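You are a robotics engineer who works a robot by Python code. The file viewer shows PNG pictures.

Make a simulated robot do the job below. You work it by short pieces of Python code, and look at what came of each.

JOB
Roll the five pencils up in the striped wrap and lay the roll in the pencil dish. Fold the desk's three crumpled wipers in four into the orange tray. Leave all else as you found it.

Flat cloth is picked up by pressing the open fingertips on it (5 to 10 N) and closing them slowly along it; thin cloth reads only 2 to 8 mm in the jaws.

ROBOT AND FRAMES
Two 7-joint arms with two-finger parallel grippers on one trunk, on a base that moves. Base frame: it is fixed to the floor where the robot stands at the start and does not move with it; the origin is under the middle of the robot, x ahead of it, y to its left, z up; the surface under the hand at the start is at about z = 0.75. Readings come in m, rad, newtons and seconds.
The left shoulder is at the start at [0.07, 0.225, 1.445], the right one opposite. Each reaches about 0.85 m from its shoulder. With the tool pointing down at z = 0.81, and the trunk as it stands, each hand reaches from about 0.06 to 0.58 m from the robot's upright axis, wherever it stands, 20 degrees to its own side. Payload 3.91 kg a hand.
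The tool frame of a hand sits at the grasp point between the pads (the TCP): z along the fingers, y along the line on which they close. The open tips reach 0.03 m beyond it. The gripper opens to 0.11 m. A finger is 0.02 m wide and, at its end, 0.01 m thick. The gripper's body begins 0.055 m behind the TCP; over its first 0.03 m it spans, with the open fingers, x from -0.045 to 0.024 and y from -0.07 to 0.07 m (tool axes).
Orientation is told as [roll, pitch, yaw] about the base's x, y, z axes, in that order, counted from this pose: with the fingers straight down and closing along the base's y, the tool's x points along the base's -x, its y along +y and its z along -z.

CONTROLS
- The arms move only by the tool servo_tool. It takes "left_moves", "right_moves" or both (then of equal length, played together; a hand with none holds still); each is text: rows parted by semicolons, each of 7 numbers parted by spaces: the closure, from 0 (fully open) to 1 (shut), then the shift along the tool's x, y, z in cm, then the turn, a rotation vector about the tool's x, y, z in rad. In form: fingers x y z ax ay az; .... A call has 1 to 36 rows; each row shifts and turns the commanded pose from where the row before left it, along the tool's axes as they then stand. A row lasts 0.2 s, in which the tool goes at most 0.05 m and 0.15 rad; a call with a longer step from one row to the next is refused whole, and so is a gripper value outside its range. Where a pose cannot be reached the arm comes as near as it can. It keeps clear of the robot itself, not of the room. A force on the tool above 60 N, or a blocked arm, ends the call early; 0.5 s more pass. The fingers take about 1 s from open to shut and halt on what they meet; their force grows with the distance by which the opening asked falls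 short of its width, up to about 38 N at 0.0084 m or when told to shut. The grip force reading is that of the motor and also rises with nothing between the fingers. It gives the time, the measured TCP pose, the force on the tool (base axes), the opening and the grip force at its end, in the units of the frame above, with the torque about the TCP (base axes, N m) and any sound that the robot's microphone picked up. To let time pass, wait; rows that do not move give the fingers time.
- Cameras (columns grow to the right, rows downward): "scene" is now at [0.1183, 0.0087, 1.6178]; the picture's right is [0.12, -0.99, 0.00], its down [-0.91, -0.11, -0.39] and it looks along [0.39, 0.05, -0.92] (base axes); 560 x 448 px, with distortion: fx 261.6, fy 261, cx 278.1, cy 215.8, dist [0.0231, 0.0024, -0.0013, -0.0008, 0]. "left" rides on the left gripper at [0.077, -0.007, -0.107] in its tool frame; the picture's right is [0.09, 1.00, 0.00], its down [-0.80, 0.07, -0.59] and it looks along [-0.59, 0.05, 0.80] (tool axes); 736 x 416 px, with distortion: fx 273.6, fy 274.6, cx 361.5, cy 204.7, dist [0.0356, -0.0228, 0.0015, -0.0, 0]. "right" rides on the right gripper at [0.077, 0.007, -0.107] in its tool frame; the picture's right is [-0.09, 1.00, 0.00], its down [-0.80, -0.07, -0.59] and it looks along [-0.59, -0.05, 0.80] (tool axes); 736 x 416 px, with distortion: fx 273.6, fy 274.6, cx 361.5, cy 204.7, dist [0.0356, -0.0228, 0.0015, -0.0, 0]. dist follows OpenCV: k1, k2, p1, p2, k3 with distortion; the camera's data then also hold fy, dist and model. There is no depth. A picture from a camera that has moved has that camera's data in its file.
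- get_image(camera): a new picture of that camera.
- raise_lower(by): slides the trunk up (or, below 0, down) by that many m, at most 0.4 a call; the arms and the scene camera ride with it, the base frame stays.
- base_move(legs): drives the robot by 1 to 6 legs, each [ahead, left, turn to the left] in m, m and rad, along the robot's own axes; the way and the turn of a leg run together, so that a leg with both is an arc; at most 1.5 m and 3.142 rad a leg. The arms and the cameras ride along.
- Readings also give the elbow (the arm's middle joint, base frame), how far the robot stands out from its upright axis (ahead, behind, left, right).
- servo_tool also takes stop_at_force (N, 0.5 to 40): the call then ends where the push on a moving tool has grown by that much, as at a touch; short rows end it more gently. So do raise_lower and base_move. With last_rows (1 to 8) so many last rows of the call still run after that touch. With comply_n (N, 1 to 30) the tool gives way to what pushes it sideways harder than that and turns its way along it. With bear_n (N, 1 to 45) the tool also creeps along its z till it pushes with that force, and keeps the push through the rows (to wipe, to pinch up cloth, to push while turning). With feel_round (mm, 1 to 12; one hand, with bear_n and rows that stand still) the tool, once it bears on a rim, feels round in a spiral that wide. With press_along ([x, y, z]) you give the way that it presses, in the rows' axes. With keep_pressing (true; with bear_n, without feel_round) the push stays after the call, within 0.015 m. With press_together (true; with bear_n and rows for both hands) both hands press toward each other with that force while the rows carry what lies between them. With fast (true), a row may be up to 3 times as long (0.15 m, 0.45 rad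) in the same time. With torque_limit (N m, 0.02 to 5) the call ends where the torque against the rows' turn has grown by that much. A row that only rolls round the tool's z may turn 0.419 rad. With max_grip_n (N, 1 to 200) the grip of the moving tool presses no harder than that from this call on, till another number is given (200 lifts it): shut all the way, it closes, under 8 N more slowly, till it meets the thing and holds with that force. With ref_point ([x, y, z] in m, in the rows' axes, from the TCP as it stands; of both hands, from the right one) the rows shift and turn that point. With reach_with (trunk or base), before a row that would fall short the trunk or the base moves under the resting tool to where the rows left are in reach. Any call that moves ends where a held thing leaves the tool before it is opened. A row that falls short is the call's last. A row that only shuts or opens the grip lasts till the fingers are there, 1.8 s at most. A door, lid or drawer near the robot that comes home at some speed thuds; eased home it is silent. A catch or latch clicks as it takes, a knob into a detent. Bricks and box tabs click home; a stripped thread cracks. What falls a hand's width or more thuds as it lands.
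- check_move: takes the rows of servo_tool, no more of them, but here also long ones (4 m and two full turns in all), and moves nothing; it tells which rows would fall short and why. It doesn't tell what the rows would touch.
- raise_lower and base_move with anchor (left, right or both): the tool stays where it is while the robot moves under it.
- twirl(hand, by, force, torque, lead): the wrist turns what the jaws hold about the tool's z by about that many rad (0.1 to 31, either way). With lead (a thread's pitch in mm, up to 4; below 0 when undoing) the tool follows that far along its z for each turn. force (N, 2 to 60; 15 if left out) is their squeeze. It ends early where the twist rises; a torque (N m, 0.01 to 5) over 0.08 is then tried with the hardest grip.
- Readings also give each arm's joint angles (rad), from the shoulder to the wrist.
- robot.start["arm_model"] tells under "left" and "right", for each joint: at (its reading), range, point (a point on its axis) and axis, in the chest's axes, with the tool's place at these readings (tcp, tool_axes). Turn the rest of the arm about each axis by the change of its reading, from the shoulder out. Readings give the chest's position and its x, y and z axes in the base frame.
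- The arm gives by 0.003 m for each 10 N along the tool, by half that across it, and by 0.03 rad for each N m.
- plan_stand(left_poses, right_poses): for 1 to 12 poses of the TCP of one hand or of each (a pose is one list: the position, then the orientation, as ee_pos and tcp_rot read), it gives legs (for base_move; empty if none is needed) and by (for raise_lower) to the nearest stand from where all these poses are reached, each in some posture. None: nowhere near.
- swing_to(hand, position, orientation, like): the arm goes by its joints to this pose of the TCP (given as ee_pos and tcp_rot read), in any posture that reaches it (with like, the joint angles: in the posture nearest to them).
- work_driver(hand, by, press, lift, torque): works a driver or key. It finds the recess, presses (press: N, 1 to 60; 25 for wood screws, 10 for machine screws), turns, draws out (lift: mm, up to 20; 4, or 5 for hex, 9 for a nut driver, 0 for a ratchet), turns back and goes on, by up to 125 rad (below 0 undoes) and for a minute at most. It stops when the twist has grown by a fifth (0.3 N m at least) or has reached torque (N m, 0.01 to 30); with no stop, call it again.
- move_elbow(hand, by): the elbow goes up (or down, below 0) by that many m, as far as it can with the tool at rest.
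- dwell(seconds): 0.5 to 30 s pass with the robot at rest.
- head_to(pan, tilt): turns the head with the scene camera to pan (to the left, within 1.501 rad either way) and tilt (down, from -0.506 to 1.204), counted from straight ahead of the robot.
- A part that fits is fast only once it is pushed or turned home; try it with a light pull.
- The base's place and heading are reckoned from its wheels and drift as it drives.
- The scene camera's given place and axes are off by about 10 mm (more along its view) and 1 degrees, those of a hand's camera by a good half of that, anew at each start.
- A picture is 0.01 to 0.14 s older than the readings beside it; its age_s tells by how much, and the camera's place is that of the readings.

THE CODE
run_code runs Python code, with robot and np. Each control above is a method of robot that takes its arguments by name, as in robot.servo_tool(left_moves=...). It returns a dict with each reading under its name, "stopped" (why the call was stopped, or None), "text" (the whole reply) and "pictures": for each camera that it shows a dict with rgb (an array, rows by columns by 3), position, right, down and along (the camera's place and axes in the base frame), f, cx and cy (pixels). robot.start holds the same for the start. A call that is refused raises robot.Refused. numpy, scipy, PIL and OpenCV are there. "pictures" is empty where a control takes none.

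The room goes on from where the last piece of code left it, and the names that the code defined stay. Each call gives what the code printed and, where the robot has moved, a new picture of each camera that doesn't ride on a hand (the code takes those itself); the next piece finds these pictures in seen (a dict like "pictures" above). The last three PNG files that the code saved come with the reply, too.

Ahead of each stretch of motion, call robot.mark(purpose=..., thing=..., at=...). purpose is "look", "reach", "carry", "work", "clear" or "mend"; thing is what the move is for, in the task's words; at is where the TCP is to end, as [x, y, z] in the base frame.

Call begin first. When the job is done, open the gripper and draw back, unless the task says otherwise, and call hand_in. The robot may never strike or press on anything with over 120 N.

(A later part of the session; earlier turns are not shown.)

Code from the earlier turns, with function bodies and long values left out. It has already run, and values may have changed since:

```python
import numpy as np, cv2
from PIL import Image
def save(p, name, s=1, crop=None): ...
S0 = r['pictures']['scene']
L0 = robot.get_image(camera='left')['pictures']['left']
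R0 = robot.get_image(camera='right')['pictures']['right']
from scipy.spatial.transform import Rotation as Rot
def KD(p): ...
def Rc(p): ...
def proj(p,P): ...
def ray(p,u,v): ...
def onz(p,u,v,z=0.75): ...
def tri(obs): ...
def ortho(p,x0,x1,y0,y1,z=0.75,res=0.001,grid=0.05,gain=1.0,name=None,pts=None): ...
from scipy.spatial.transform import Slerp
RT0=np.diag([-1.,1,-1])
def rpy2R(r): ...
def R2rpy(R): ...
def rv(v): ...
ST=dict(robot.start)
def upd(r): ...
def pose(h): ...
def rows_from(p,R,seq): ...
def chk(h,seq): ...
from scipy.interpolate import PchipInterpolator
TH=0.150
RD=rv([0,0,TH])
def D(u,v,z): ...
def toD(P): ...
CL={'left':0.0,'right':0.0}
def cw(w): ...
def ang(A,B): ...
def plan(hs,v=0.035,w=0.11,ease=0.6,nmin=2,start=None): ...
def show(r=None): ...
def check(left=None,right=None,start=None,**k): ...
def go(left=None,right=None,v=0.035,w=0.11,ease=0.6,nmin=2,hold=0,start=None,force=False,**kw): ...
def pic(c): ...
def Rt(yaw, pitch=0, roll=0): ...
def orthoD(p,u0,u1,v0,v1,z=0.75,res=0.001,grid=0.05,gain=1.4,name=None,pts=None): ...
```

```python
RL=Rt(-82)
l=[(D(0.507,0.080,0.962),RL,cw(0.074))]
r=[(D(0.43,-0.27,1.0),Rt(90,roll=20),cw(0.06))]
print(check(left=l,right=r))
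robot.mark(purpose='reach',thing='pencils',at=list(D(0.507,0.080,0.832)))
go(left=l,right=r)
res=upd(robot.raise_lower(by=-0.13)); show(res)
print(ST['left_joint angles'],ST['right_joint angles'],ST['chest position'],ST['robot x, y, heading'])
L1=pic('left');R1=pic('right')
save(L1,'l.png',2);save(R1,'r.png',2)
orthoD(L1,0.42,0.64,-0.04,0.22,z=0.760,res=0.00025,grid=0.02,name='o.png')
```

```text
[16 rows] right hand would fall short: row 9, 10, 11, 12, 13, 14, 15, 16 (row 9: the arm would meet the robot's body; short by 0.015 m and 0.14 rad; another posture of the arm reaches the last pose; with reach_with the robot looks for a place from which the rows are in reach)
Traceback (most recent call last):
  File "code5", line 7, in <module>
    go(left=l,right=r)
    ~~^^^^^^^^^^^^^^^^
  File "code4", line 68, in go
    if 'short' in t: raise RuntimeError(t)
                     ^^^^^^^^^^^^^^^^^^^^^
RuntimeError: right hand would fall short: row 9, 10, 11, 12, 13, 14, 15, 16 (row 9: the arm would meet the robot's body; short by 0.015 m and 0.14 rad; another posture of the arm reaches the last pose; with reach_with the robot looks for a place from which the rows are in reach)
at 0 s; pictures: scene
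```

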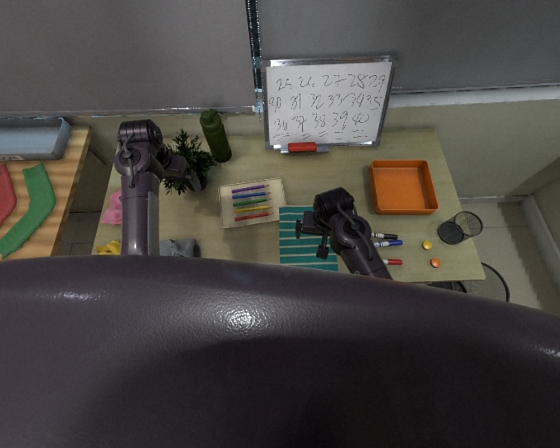

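```python
AM=robot.start['arm_model']
def fk(h,q):
    m=AM[h]; p=np.array(m['tcp'],float); R=np.array(m['tool_axes'],float).T
    pts=[np.array(x,float) for x in m['point']]
    for i in range(6,-1,-1):
        a=np.array(m['axis'][i],float);a/=np.linalg.norm(a);Q=rv(a*(q[i]-m['at'][i]));o=np.array(m['point'][i],float)
        p=o+Q@(p-o);R=Q@R
        for j in range(i+1,7): pts[j]=o+Q@(pts[j]-o)
    C=np.array(ST['chest axes'],float).T;c=np.array(ST['chest position'],float)
    return c+C@p,C@R,[c+C@x for x in pts]
print(fk('right',ST['right_joint angles'])[:2])
for roll in (0,10,20,30):
  for (u,v,z) in ((0.43,-0.27,1.0),(0.43,-0.27,0.95),(0.48,-0.27,0.99),(0.45,-0.23,0.98)):
    print(roll,u,v,z,check(right=[(D(u,v,z),Rt(90,roll=roll),0.5)])[:230])
```

```text
(array([ 0.36484527, -0.07403065,  0.9127282 ]), array([[-1.00001043e+00, -1.03512392e-03,  3.63619522e-05],
       [-1.03813956e-03,  9.99999874e-01, -1.20700682e-03],
       [-3.47212406e-05, -1.20236150e-03, -1.00000969e+00]]))
0 0.43 -0.27 1.0 [16 rows] every row is in reach
0 0.43 -0.27 0.95 [16 rows] every row is in reach
0 0.48 -0.27 0.99 [16 rows] every row is in reach
0 0.45 -0.23 0.98 [16 rows] every row is in reach
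10 0.43 -0.27 1.0 [16 rows] every row is in reach
10 0.43 -0.27 0.95 [16 rows] every row is in reach
10 0.48 -0.27 0.99 [16 rows] every row is in reach
10 0.45 -0.23 0.98 [16 rows] every row is in reach
20 0.43 -0.27 1.0 [16 rows] right hand would fall short: row 9, 10, 11, 12, 13, 14, 15, 16 (row 9: the arm would meet the robot's body; short by 0.015 m and 0.14 rad; another posture of the arm reaches the last pose; with reach_with the robot looks
20 0.43 -0.27 0.95 [16 rows] right hand would fall short: row 12, 13, 14, 15, 16 (row 12: the arm would meet the robot's body; short by 0.01 m and 0.105 rad; another posture of the arm reaches the last pose; with reach_with the robot looks for a pla
20 0.48 -0.27 0.99 [16 rows] right hand would fall short: row 10, 11, 12, 13, 14, 15, 16 (row 10: the arm would meet the robot's body; short by 0.015 m and 0.122 rad; another posture of the arm reaches the last pose; with reach_with the robot looks 
20 0.45 -0.23 0.98 [16 rows] right hand would fall short: row 10, 11, 12, 13, 14, 15, 16 (row 10: the arm would meet the robot's body; short by 0.004 m and 0.035 rad; another posture of the arm reaches the last pose; with reach_with the robot looks 
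30 0.43 -0.27 1.0 [17 rows] every row is in reach
30 0.43 -0.27 0.95 [17 rows] every row is in reach
30 0.48 -0.27 0.99 [17 rows] every row is in reach
30 0.45 -0.23 0.98 [17 rows] every row is in reach
at 0 s; pictures: scene
```

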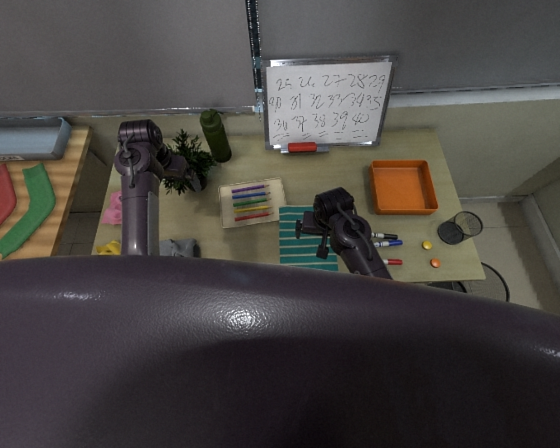

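```python
l=[(D(0.507,0.080,0.962),RL,cw(0.074))]
r=[(D(0.44,-0.265,1.0),Rt(90),cw(0.06))]
robot.mark(purpose='reach',thing='pencils',at=list(D(0.507,0.080,0.832)))
go(left=l,right=r)
res=upd(robot.raise_lower(by=-0.13)); show(res)
print(ST['left_joint angles'],ST['right_joint angles'],ST['chest position'],ST['robot x, y, heading'])
L1=pic('left');R1=pic('right')
save(L1,'l.png',2);save(R1,'r.png',2)
orthoD(L1,0.42,0.64,-0.04,0.22,z=0.760,res=0.00025,grid=0.02,name='o.png')
```

```text
t 4.3 L uvz [0.5056 0.079  0.9628] rpy [-0.   -0.   -1.28] F [0.6, 1.1, -0.4] w 0.0749 g 0.0 | R uvz [ 0.4384 -0.2658  0.9998] rpy [-0.    0.    1.72] F [0.2, -1.4, 0.5] w 0.0611 g 0.0
  >> ["left joints allow a turn about the tool's z of: [3.142, -5.236]", "right joints allow a turn about the tool's z of: [0.698, -0.175]"]
t 6.5 L uvz [0.5058 0.0788 0.8336] rpy [-0.   -0.   -1.28] F [0.1, -0.2, -0.6] w 0.0749 g 0.1 | R uvz [ 0.4383 -0.2655  0.8711] rpy [-0.    0.    1.72] F [0.7, -0.7, 1.7] w 0.0611 g 0.0
[0.152, -0.044, -0.063, 1.482, -0.447, -1.641, -0.763] [0.154, -0.154, 0.223, 1.599, -0.918, -1.798, -1.018] [0.0043, -0.0001, 1.3143] [0.0009, -0.0015, -0.001]
at 7 s; pictures: scene, l.png, r.png, o.png
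```

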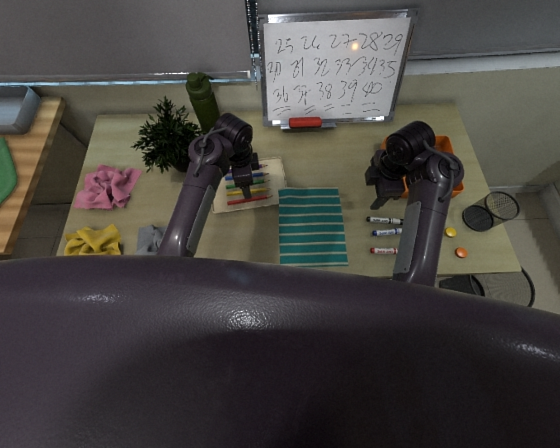

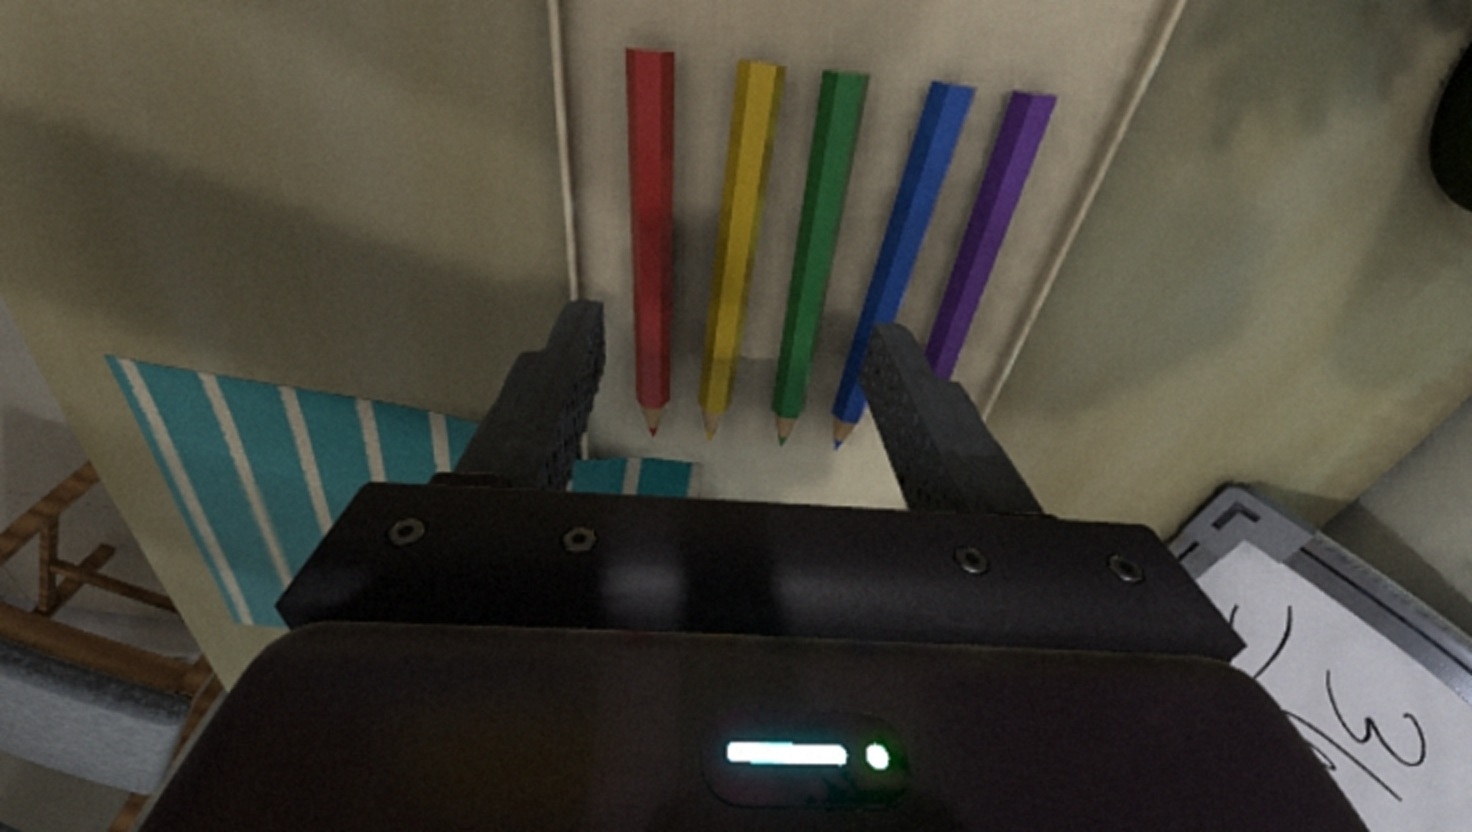

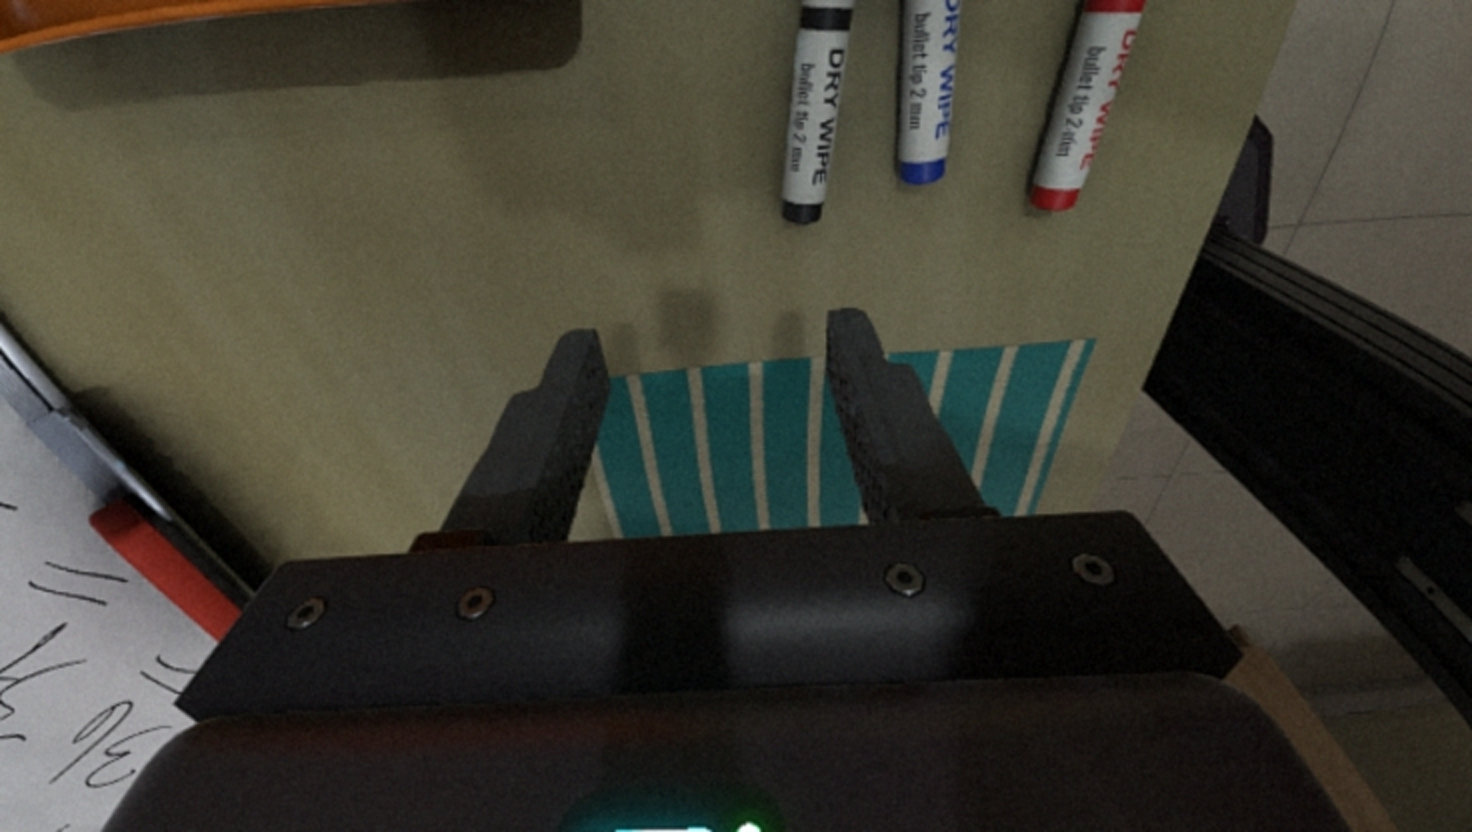

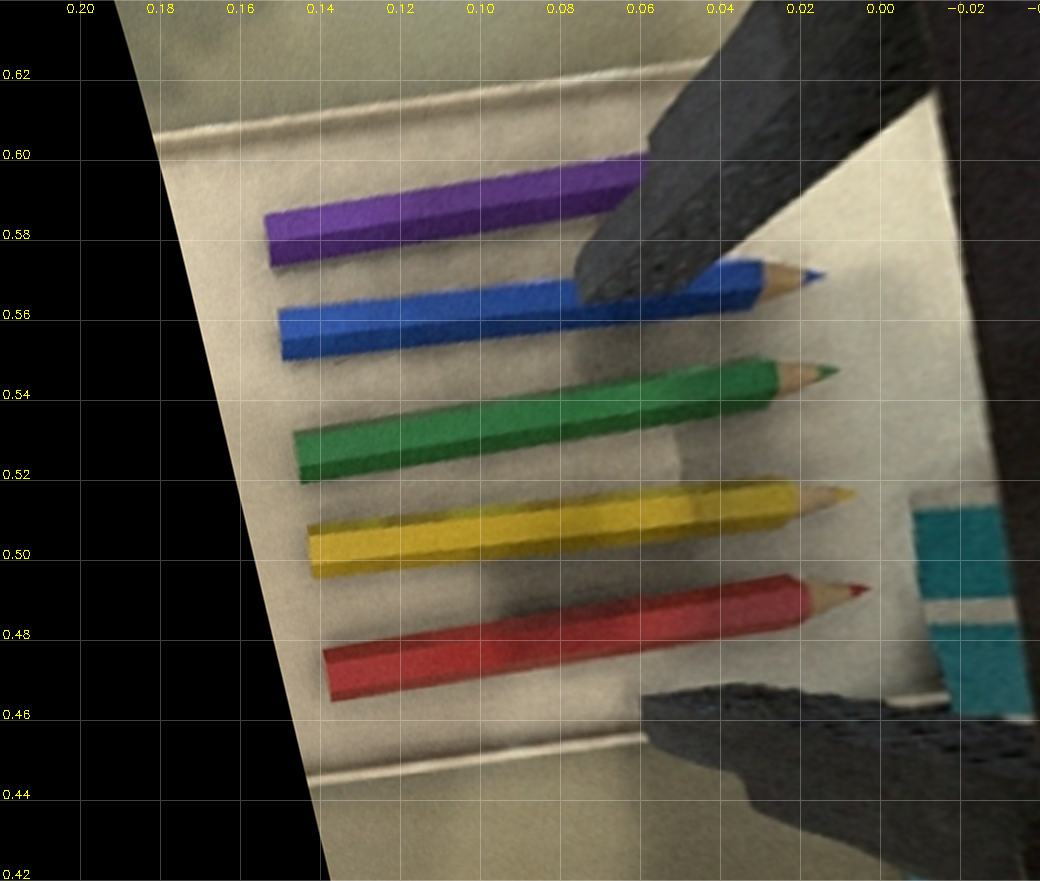

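```python
p,R=pose('left'); w=ST['left_width']
tips=[p+R@np.array([x,y,0.03]) for y in(-w/2,w/2,-w/2-0.01,w/2+0.01) for x in(0.01,-0.01)]
im=cv2.resize(L1['rgb'],None,fx=4,fy=4,interpolation=cv2.INTER_CUBIC); im=np.clip(im*1.8,0,255).astype(np.uint8)
for q in proj(L1,tips): cv2.circle(im,(int(q[0]*4+1.5),int(q[1]*4+1.5)),3,(255,0,0),-1)
Image.fromarray(im[450:1050,900:2100]).save('t.png')
robot.mark(purpose='reach',thing='pencils',at=list(D(0.5075,0.080,0.785)))
go(left=[(D(0.5075,0.080,0.790),RL,cw(0.074))],v=0.012,stop_at_force=8)
L2=pic('left'); save(L2,'l.png',2)
```

```text
t 8.7 L uvz [0.5075 0.0803 0.7918] rpy [ 0.01 -0.   -1.28] F [-2.2, 1.2, 5.2] w 0.0749 g 0.0 | R uvz [ 0.4375 -0.2657  0.8706] rpy [-0.    0.    1.72] F [-0.5, -0.6, -0.8] w 0.0611 g 0.0
  >> ["left joints allow a turn about the tool's z of: [4.363, -2.793]"]
at 9 s; pictures: scene, t.png, l.png
```

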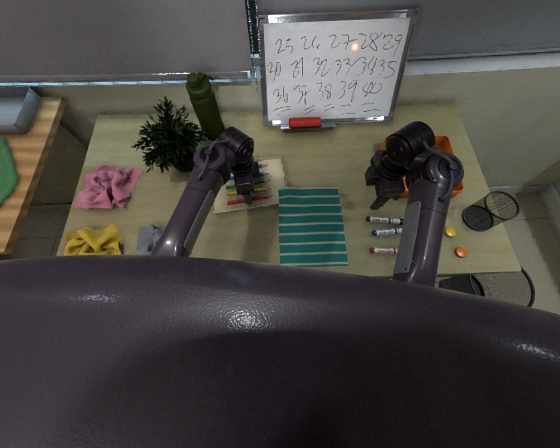

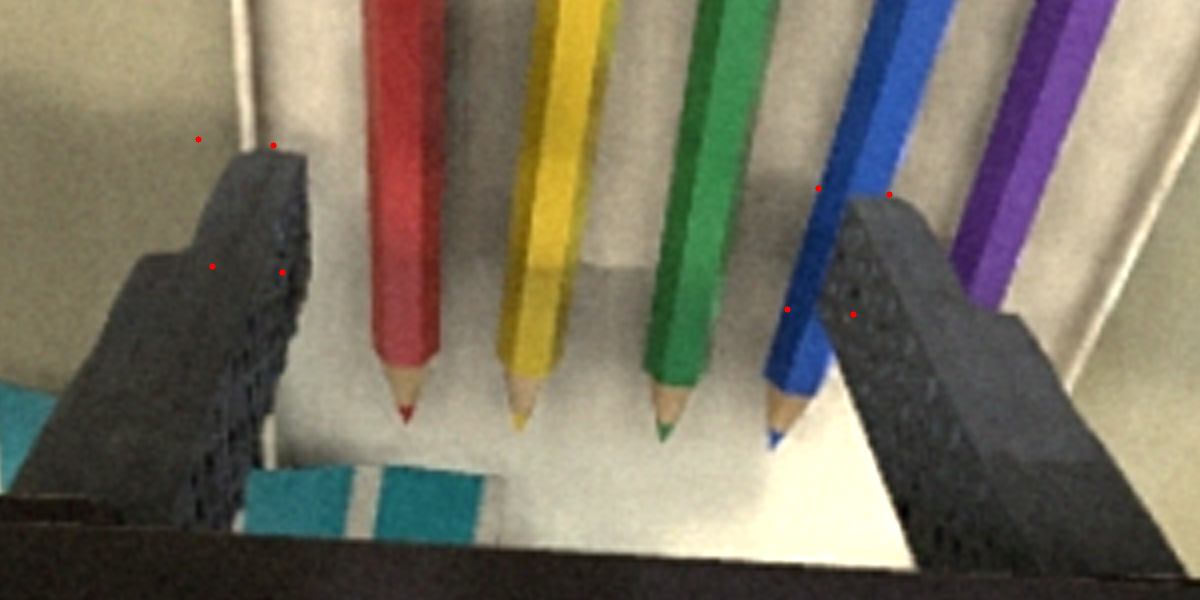

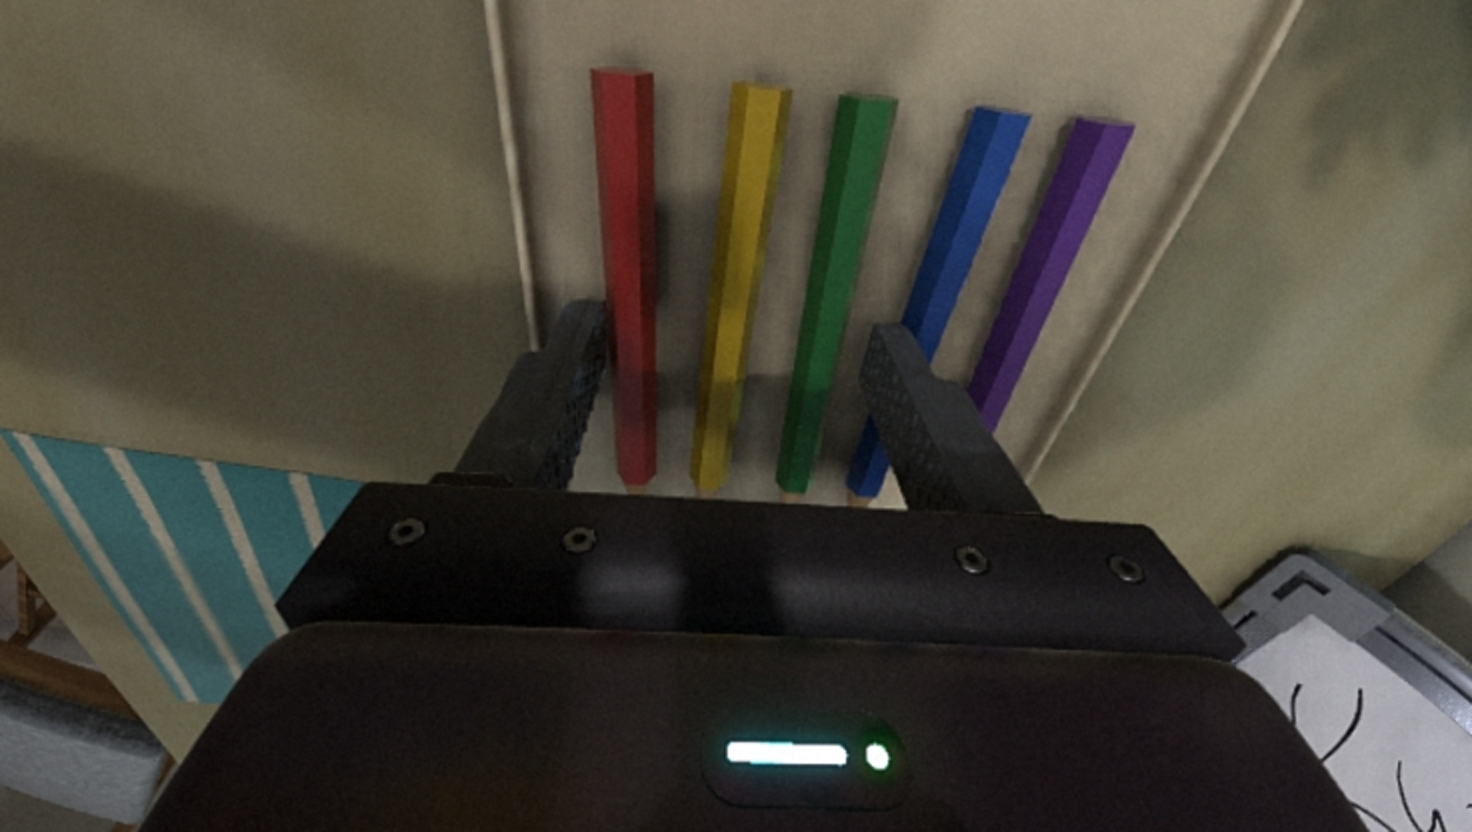

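```python
go(left=[(D(0.5028,0.0797,0.7925),RL,cw(0.074),2),(D(0.5028,0.0797,0.787),RL,None,2),(D(0.5028,0.0797,0.782),RL,None,5)],ease=0,stop_at_force=5)
L3=pic('left'); save(L3,'l.png',2)
```

```text
Traceback (most recent call last):
  File "code9", line 2, in <module>
    go(left=[(D(0.5028,0.0797,0.7925),RL,cw(0.074),2),(D(0.5028,0.0797,0.787),RL,None,2),(D(0.5028,0.0797,0.782),RL,None,5)],ease=0,stop_at_force=5)
    ~~^^^^^^^^^^^^^^^^^^^^^^^^^^^^^^^^^^^^^^^^^^^^^^^^^^^^^^^^^^^^^^^^^^^^^^^^^^^^^^^^^^^^^^^^^^^^^^^^^^^^^^^^^^^^^^^^^^^^^^^^^^^^^^^^^^^^^^^^^^^^^^
  File "code4", line 57, in go
    o=plan(hs,v,w,ease,nmin,start)
  File "code4", line 26, in plan
    t=np.r_[0,np.cumsum(dt)]; t/=t[-1]
                              ^^^^^^^^
numpy._core._exceptions._UFuncOutputCastingError: Cannot cast ufunc 'divide' output from dtype('float64') to dtype('int64') with casting rule 'same_kind'
at 9 s; pictures: none, as the robot has not moved
```

```python
_plan=plan
def plan(hs,*a,**k):
    hs={h:[tuple(x[:3])+((float(x[3]),) if len(x)>3 else ()) for x in wp] for h,wp in hs.items()}
    return _plan(hs,*a,**k)
go(left=[(D(0.5028,0.0797,0.7925),RL,cw(0.074),2),(D(0.5028,0.0797,0.787),RL,None,2),(D(0.5028,0.0797,0.7835),RL,None,4)],ease=0,stop_at_force=5)
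L3=pic('left'); save(L3,'l.png',2)
```

```text
t 10.6 L uvz [0.5032 0.0794 0.7843] rpy [-0.    0.01 -1.29] F [-0.2, 0.8, 0.7] w 0.0749 g 0.1 | R uvz [ 0.4385 -0.2656  0.8704] rpy [-0.    0.    1.72] F [-1.2, -0.6, 0.0] w 0.0611 g 0.0
STOPPED stopped in row 7 (left hand): the force on the tool changed by as much as was asked; the commanded pose now lies on the row's line, as far along as the tool got
  >> ["left joints allow a turn about the tool's z of: [4.363, -2.618]", "stopped in row 7 (left hand): the force on the tool changed by as much as was asked; the commanded pose now lies on the row's line, as far along as the tool got"]
at 11 s; pictures: scene, l.png
```

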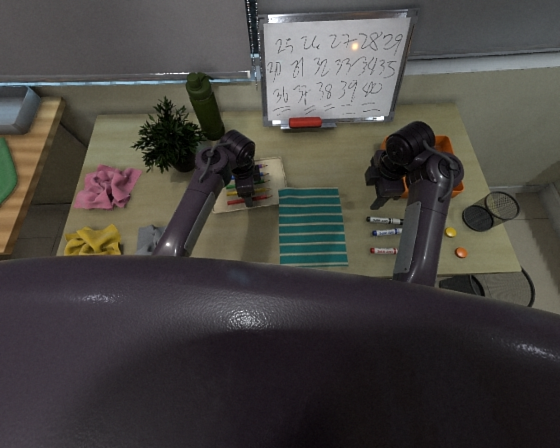

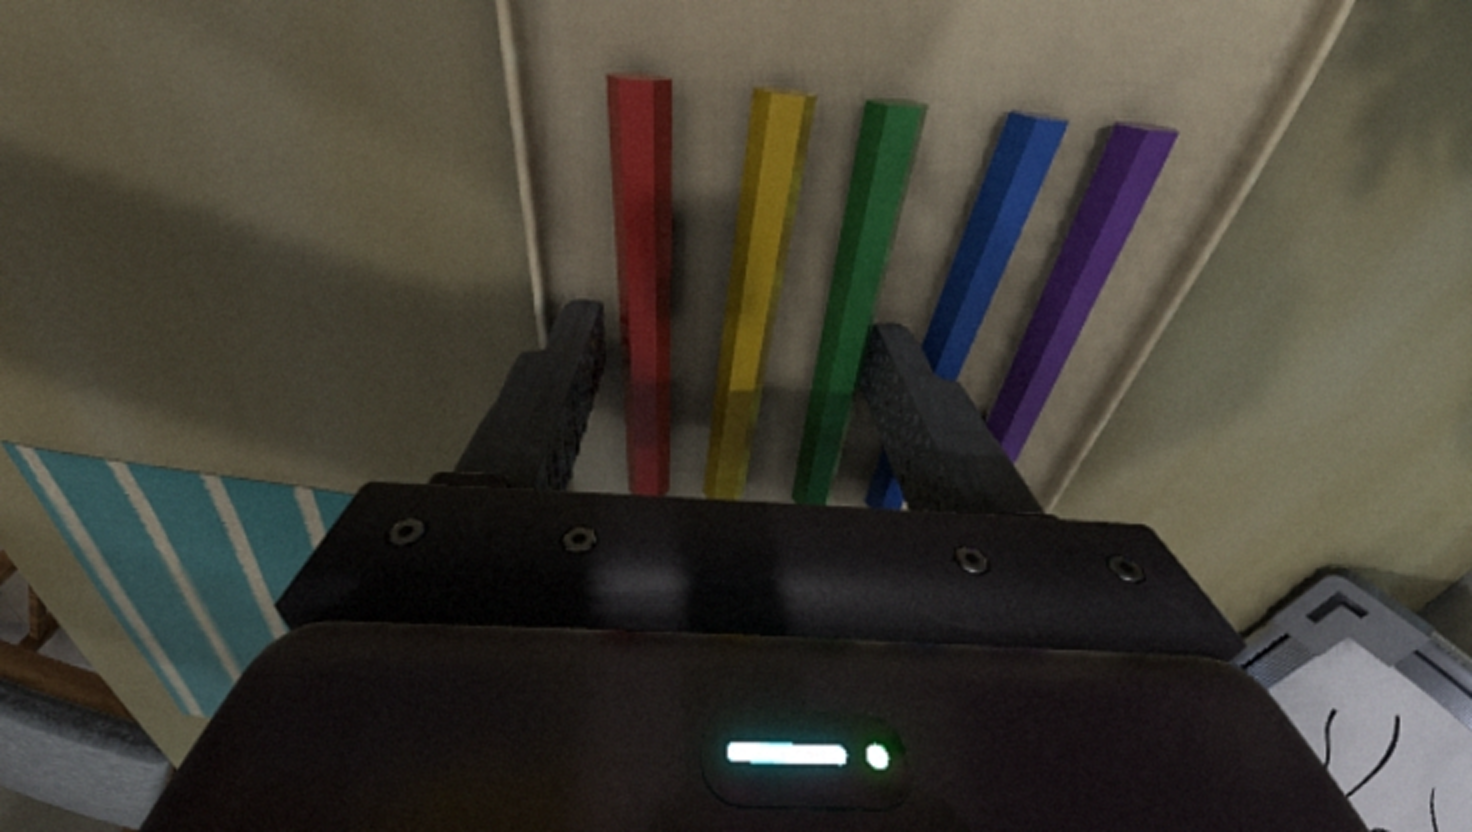

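```python
robot.mark(purpose='reach',thing='pencils',at=list(D(0.5035,0.0797,0.785)))
go(left=[(D(0.5035,0.0797,0.7851),RL,cw(0.068),1),(None,None,cw(0.040),6),(None,None,cw(0.026),5)],ease=0,hold=2,max_grip_n=7)
L4=pic('left'); save(L4,'l.png',2)
```

```text
t 29.5 L uvz [0.5033 0.0803 0.7851] rpy [-0.   -0.   -1.28] F [-0.7, -1.0, 3.3] w 0.0370 g 6.9 | R uvz [ 0.4383 -0.2655  0.8704] rpy [-0.    0.    1.72] F [-1.2, -0.7, 0.0] w 0.0611 g 0.1
  >> ["left joints allow a turn about the tool's z of: [4.363, -2.618]"]
at 30 s; pictures: scene, l.png
```

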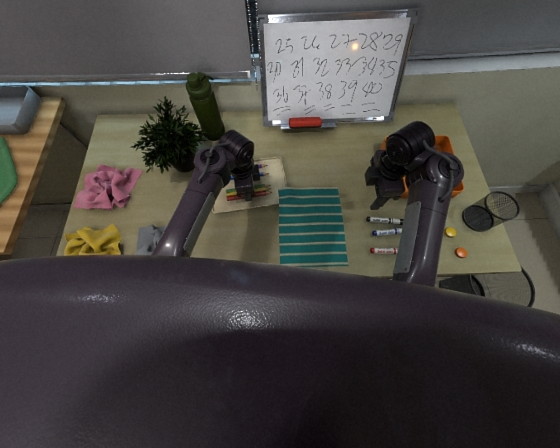

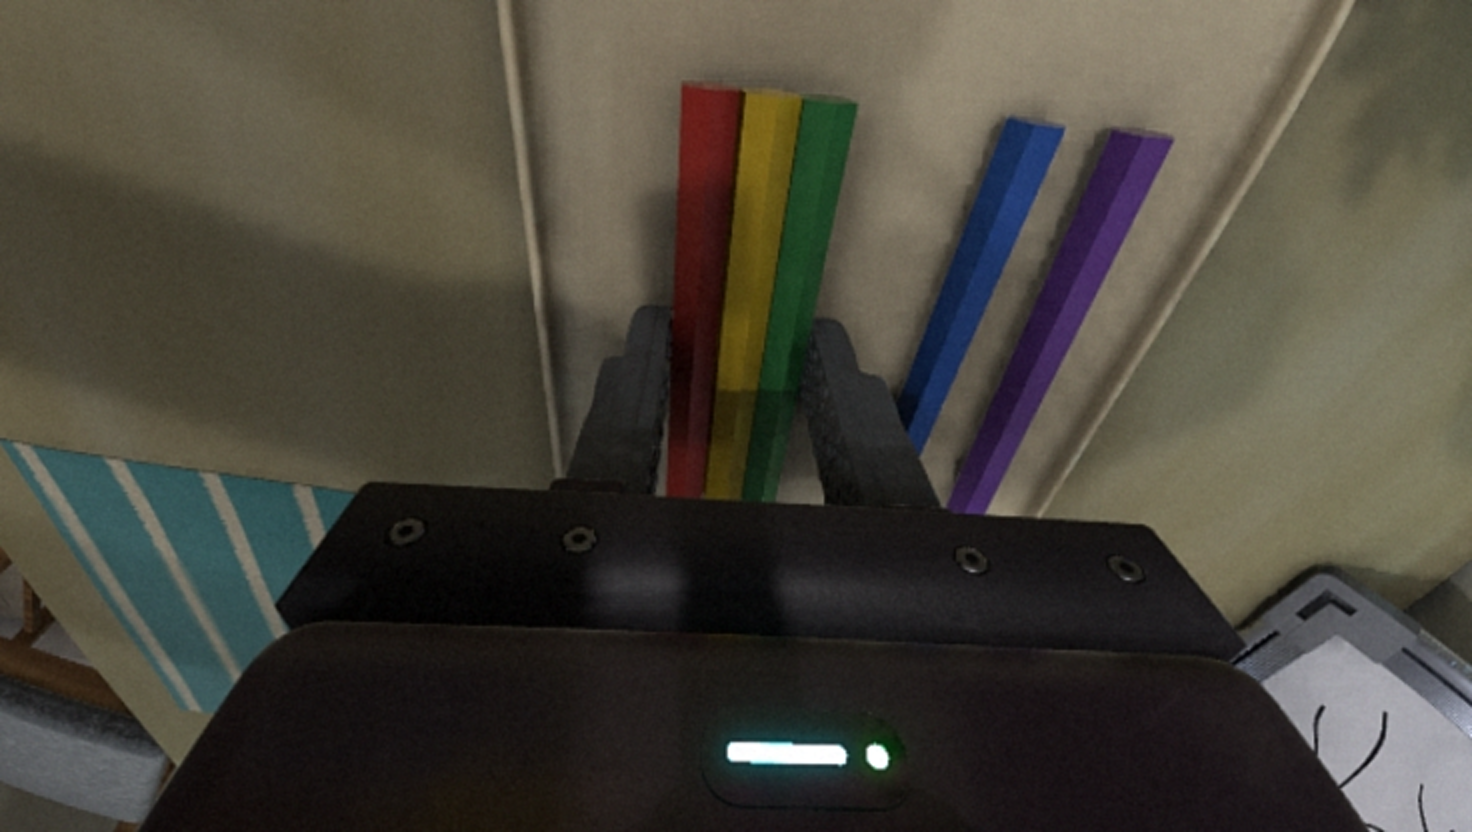

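```python
from scipy.optimize import least_squares
def z2(X,Y,s=2): return ((X+.5)/s-.5,(Y+.5)/s-.5)
def corr(p,x):
    # x: shift (3) and turn (3) in the camera's own axes
    M=Rc(p).T; q=dict(p); q['position']=p['position']+M@x[:3]; M2=M@rv(x[3:6])
    q['right'],q['down'],q['along']=M2.T; return q
V={'L0':(L0,0),'L1':(L1,0),'L3':(L3,0),'R0':(R0,1),'R1':(R1,1)}
PT=[ (0.752,[('L1',z2(107,355)),('L3',z2(5,441))]),
 (0.752,[('R0',z2(486,45)),('R1',z2(1095,339)),('L1',z2(236,623))]),
 (None,[('L0',z2(220,236)),('L1',z2(703,464))]),
 (0.7598,[('L0',(107.2,95.6)),('L1',z2(653,436))]),
 (0.7598,[('L0',(123,117.6)),('L1',z2(710,440))]),
 (0.7598,[('L0',(141,143.2)),('L1',z2(781,447))]),
 (0.7598,[('L0',(153.6,161.2)),('L1',z2(837,450))]),
 (0.7598,[('L0',z2(453,127)),('R0',z2(1286,310)),('L1',z2(650,50)),('L3',z2(640,77))]),
 (0.7598,[('L0',z2(481,192)),('R0',z2(1274,361)),('L1',z2(762,63)),('L3',z2(785,91))]),
 (0.7598,[('L0',z2(501,236)),('R0',z2(1266,395)),('L1',z2(846,72)),('L3',z2(896,102))]),
 (None,[('R0',z2(395,192)),('R1',z2(1053,207))]),
 (None,[('R0',z2(427,300)),('R1',z2(922,180))]),
 (None,[('L0',z2(515,52)),('R0',z2(1389,238))]),
 (None,[('L0',z2(617,347)),('R0',z2(1322,474))]),
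]
def toolcam(p,h,pos,rot):
    R=rpy2R(rot); return lambda t: np.array(pos)+R@np.array(t)
s0=robot.start
fL0=toolcam(L0,'left',s0['left_ee_pos'],s0['left_tcp_rot']); fR0=toolcam(R0,'right',s0['right_ee_pos'],s0['right_tcp_rot'])
FT=[('L0',fL0([0.009,-0.055,0.0295]),z2(538,297)),('L0',fL0([0.009,0.055,0.0295]),z2(935,328)),
    ('R0',fR0([0.009,-0.055,0.0295]),z2(510,337)),('R0',fR0([0.009,0.055,0.0295]),z2(921,303))]
X0=np.array([tri([(V[n][0],*uv) for n,uv in o])[0] if z is None else onz(V[o[0][0]][0],*o[0][1],z) for z,o in PT])
def res(x):
    c={n:corr(p,x[6*i:6*i+6]) for n,(p,i) in V.items()}; X=x[12:].reshape(-1,3); r=[]
    for (z,o),P in zip(PT,X):
        for n,uv in o: r+=list((proj(c[n],P)[0]-uv)/0.7)
        if z: r.append((P[2]-z)/0.001)
    for n,P,uv in FT: r+=list((proj(c[n],P)[0]-uv)/1.5)
    r+=list(x[:12]/np.tile([.004]*3+[.008]*3,2)); return np.array(r)
o=least_squares(res,np.r_[np.zeros(12),X0.ravel()],x_scale=1e-3)
CAL={'left':o.x[:6],'right':o.x[6:12],'scene':np.zeros(6)}
print(np.round(o.x[:12].reshape(2,6),4),np.sqrt(np.mean(o.fun**2)),np.round(o.fun[-20:-12],1))
for P in o.x[12:].reshape(-1,3): print(toD(P))
def pic(c): return corr(robot.get_image(camera=c)['pictures'][c],CAL[c])
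L4c=pic('left'); R4c=pic('right')
a=orthoD(L4c,0.42,0.64,-0.04,0.22,z=0.760,res=0.0003,grid=0.02,name='o.png')
orthoD(corr(R0,CAL['right']),0.24,0.56,-0.32,0.05,z=0.752,res=0.0004,grid=0.02,name='r.png')
```

```text
[[-0.0046  0.0003 -0.0027 -0.0015  0.0084  0.0051]
 [ 0.0029 -0.0034  0.0028 -0.0105 -0.0027 -0.0013]] 0.524692288686239 [ 0.6  0.  -0.9 -0.2  0.8 -0.7  0.2 -0.3]
[ 0.2727 -0.0124  0.7516]
[ 0.2715 -0.2033  0.7511]
[ 0.5162 -0.0176  0.7517]
[0.4905 0.0011 0.7598]
[0.5149 0.0045 0.7598]
[0.5461 0.0079 0.7598]
[0.5705 0.0113 0.7598]
[0.4685 0.1386 0.7596]
[0.4993 0.1429 0.7599]
[0.5233 0.1461 0.7598]
[ 0.3114 -0.268   0.7581]
[ 0.3618 -0.2826  0.7585]
[0.439  0.1784 0.757 ]
[0.598  0.1996 0.7613]
at 32 s; pictures: o.png, r.png
```

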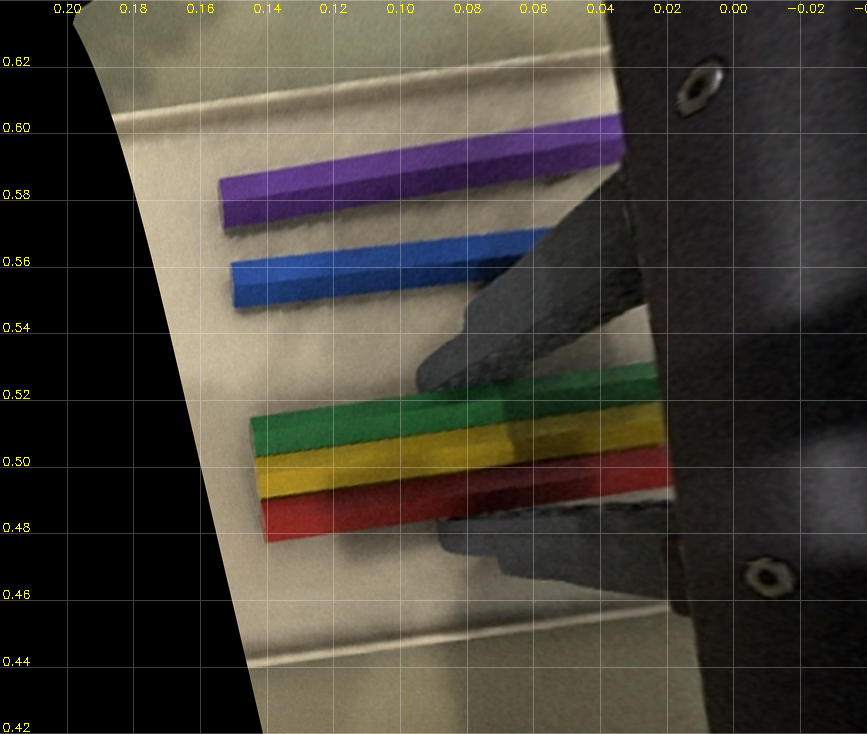

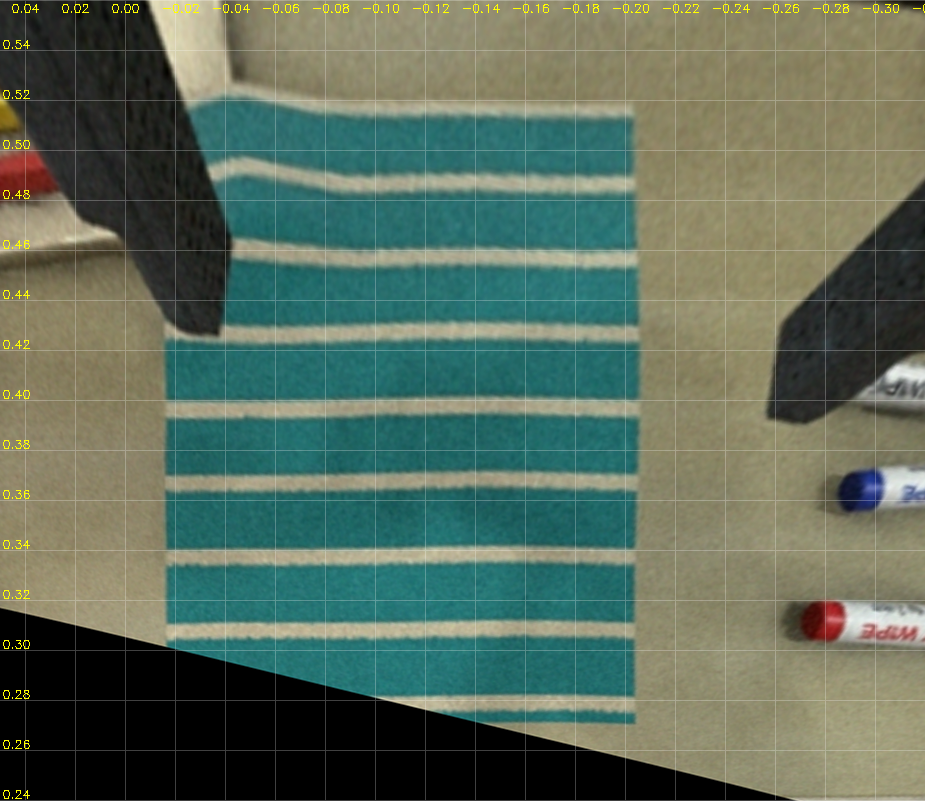

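```python
U0,V0=0.415,-0.102
robot.mark(purpose='carry',thing='pencils',at=list(D(U0,V0,0.7838)))
go(left=[(D(0.5025,0.078,0.805),RL,None,3),(D(0.47,0.01,0.822),Rt(-85),None),(D(U0+0.003,V0+0.006,0.805),Rt(-90),None),(D(U0,V0,0.7838),Rt(-90),None,3)],v=0.025)
L5=pic('left'); save(L5,'l.png',2); R5=pic('right'); save(R5,'r.png',2)
```

```text
t 35.5 L uvz [ 0.4151 -0.1023  0.7833] rpy [ 0.    0.   -1.42] F [0.0, -0.2, -0.4] w 0.0370 g 5.6 | R uvz [ 0.4384 -0.266   0.8702] rpy [-0.   -0.    1.72] F [-1.3, -0.7, 0.0] w 0.0611 g 0.1
  >> ["left joints allow a turn about the tool's z of: [4.712, -0.698]"]
at 36 s; pictures: scene, l.png, r.png
```

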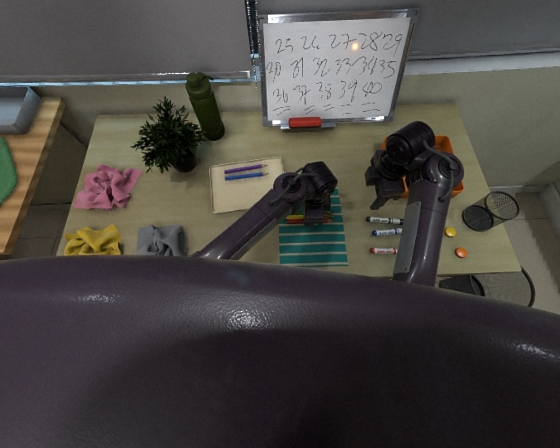

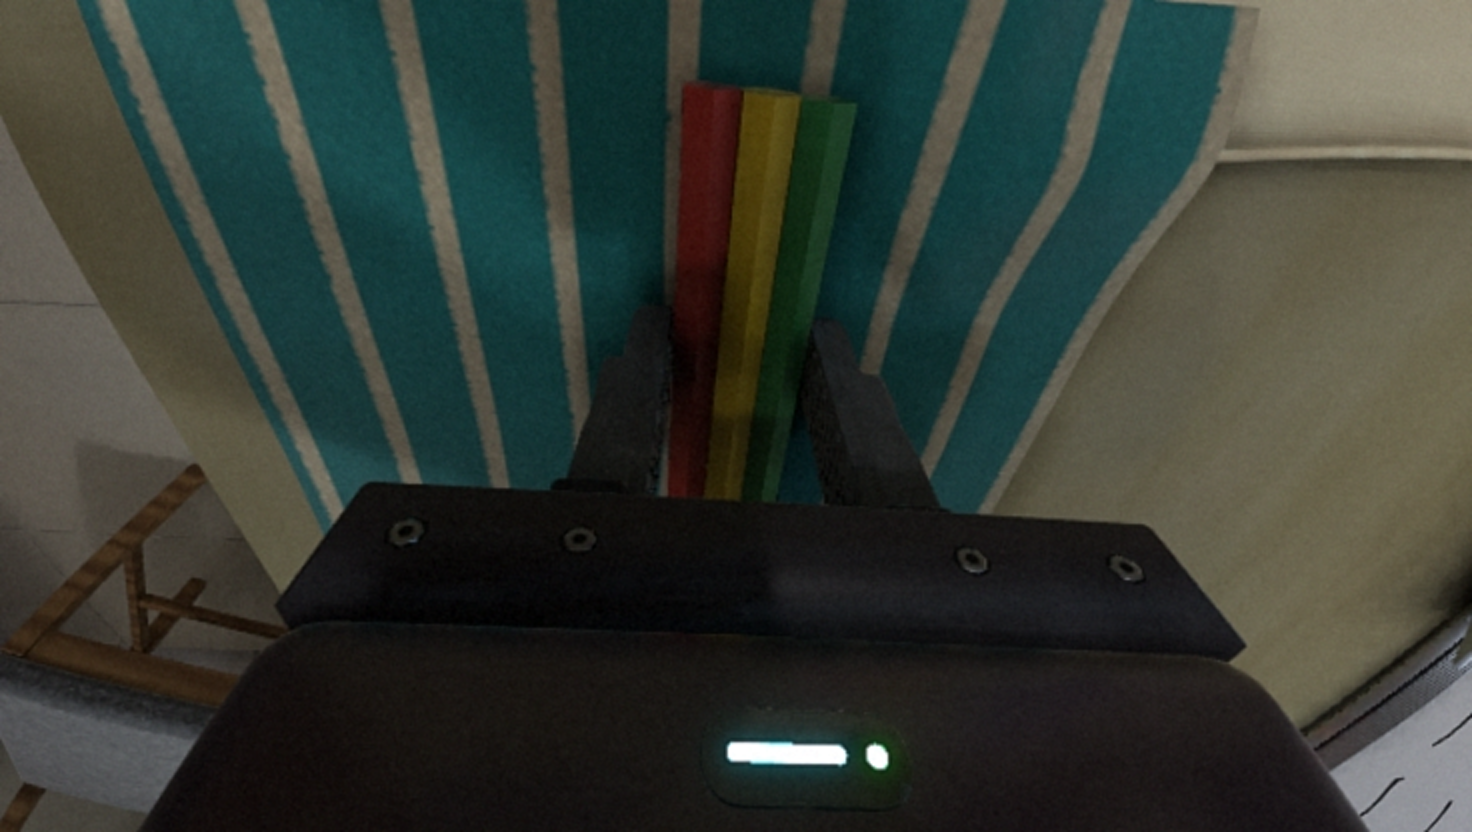

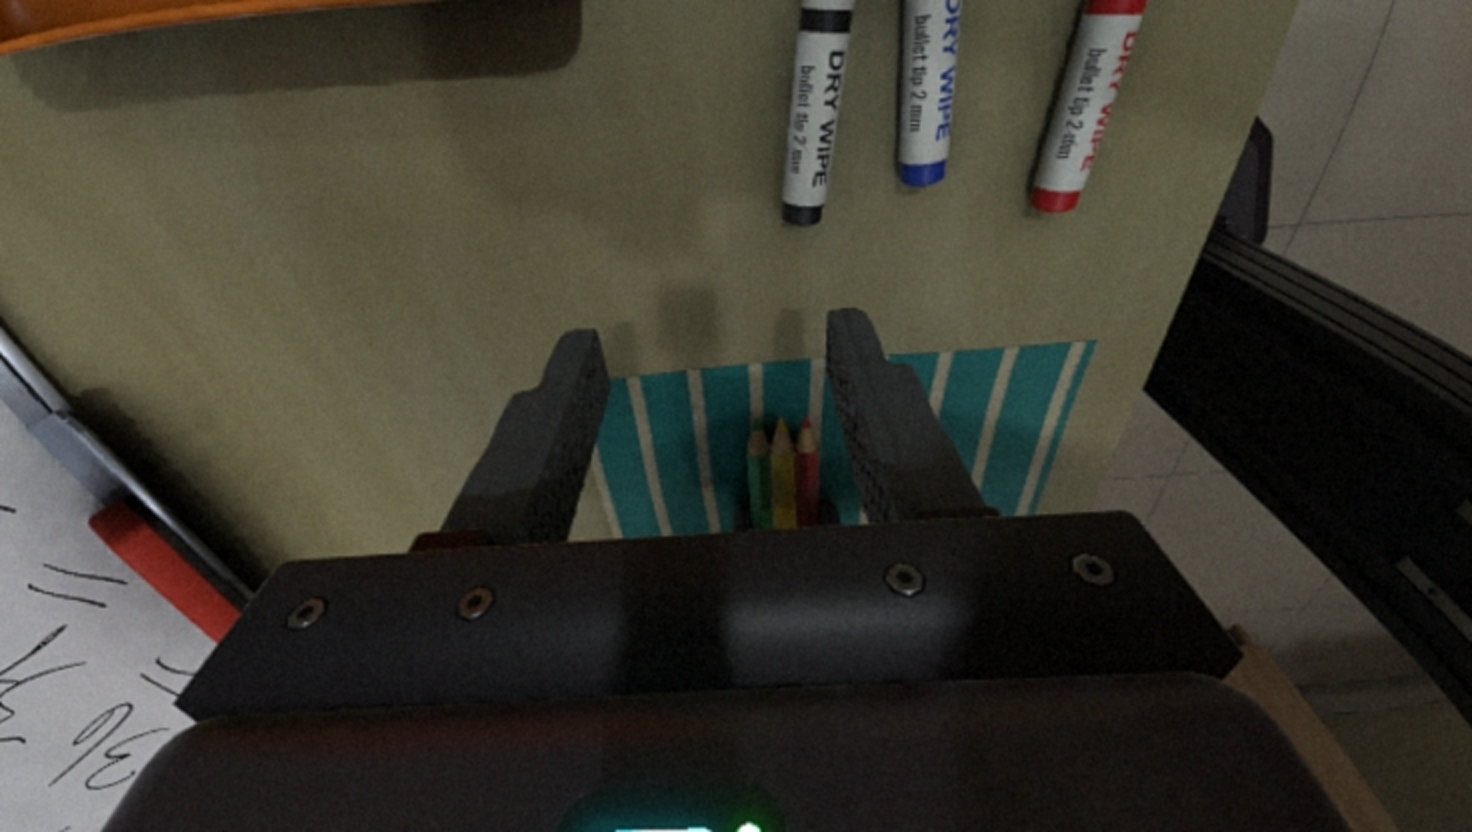

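```python
robot.mark(purpose='clear',thing='pencils',at=list(D(U0,V0,0.805)))
go(left=[(None,None,cw(0.048))],nmin=1,ease=0,max_grip_n=10)
robot.mark(purpose='reach',thing='pencils',at=list(D(0.5753,0.090,0.785)))
go(left=[(D(U0,V0+0.002,0.806),None,None,2),(D(0.49,-0.01,0.825),Rt(-86),None),(D(0.574,0.088,0.808),RL,None),(D(0.5753,0.090,0.7853),RL,None,3)],v=0.03,stop_at_force=None) if False else None
go(left=[(D(U0,V0+0.002,0.806),None,None,2),(D(0.49,-0.01,0.825),Rt(-86),None),(D(0.5753,0.090,0.803),RL,None)],v=0.03)
L6=pic('left'); save(L6,'l.png',2); R6=pic('right'); save(R6,'r.png',4,(300,150,460,280))
p,R=pose('left'); w=ST['left_width']
orthoD(L6,0.50,0.66,-0.04,0.22,z=0.760,res=0.0003,grid=0.02,name='o.png',pts=[toD(p+R@np.array([x,y,0])) for y in(-w/2,w/2,-w/2-0.01,w/2+0.01) for x in(0.01,-0.01)])
```

```text
t 36.8 L uvz [ 0.4147 -0.1015  0.7827] rpy [ 0.    0.   -1.42] F [0.4, 0.2, -0.2] w 0.0479 g 0.1 | R uvz [ 0.4384 -0.2661  0.8702] rpy [-0.    0.    1.72] F [-1.3, -0.6, 0.0] w 0.0611 g 0.1
  >> ["left joints allow a turn about the tool's z of: [4.712, -0.698]"]
t 39.9 L uvz [0.5765 0.0898 0.8023] rpy [-0.   -0.   -1.28] F [-0.7, 0.4, 0.3] w 0.0479 g 0.1 | R uvz [ 0.4385 -0.2653  0.8702] rpy [-0.    0.    1.72] F [-1.2, -0.7, 0.0] w 0.0611 g 0.0
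  >> ["left joints allow a turn about the tool's z of: [4.363, -2.618]"]
at 40 s; pictures: scene, l.png, r.png, o.png
```

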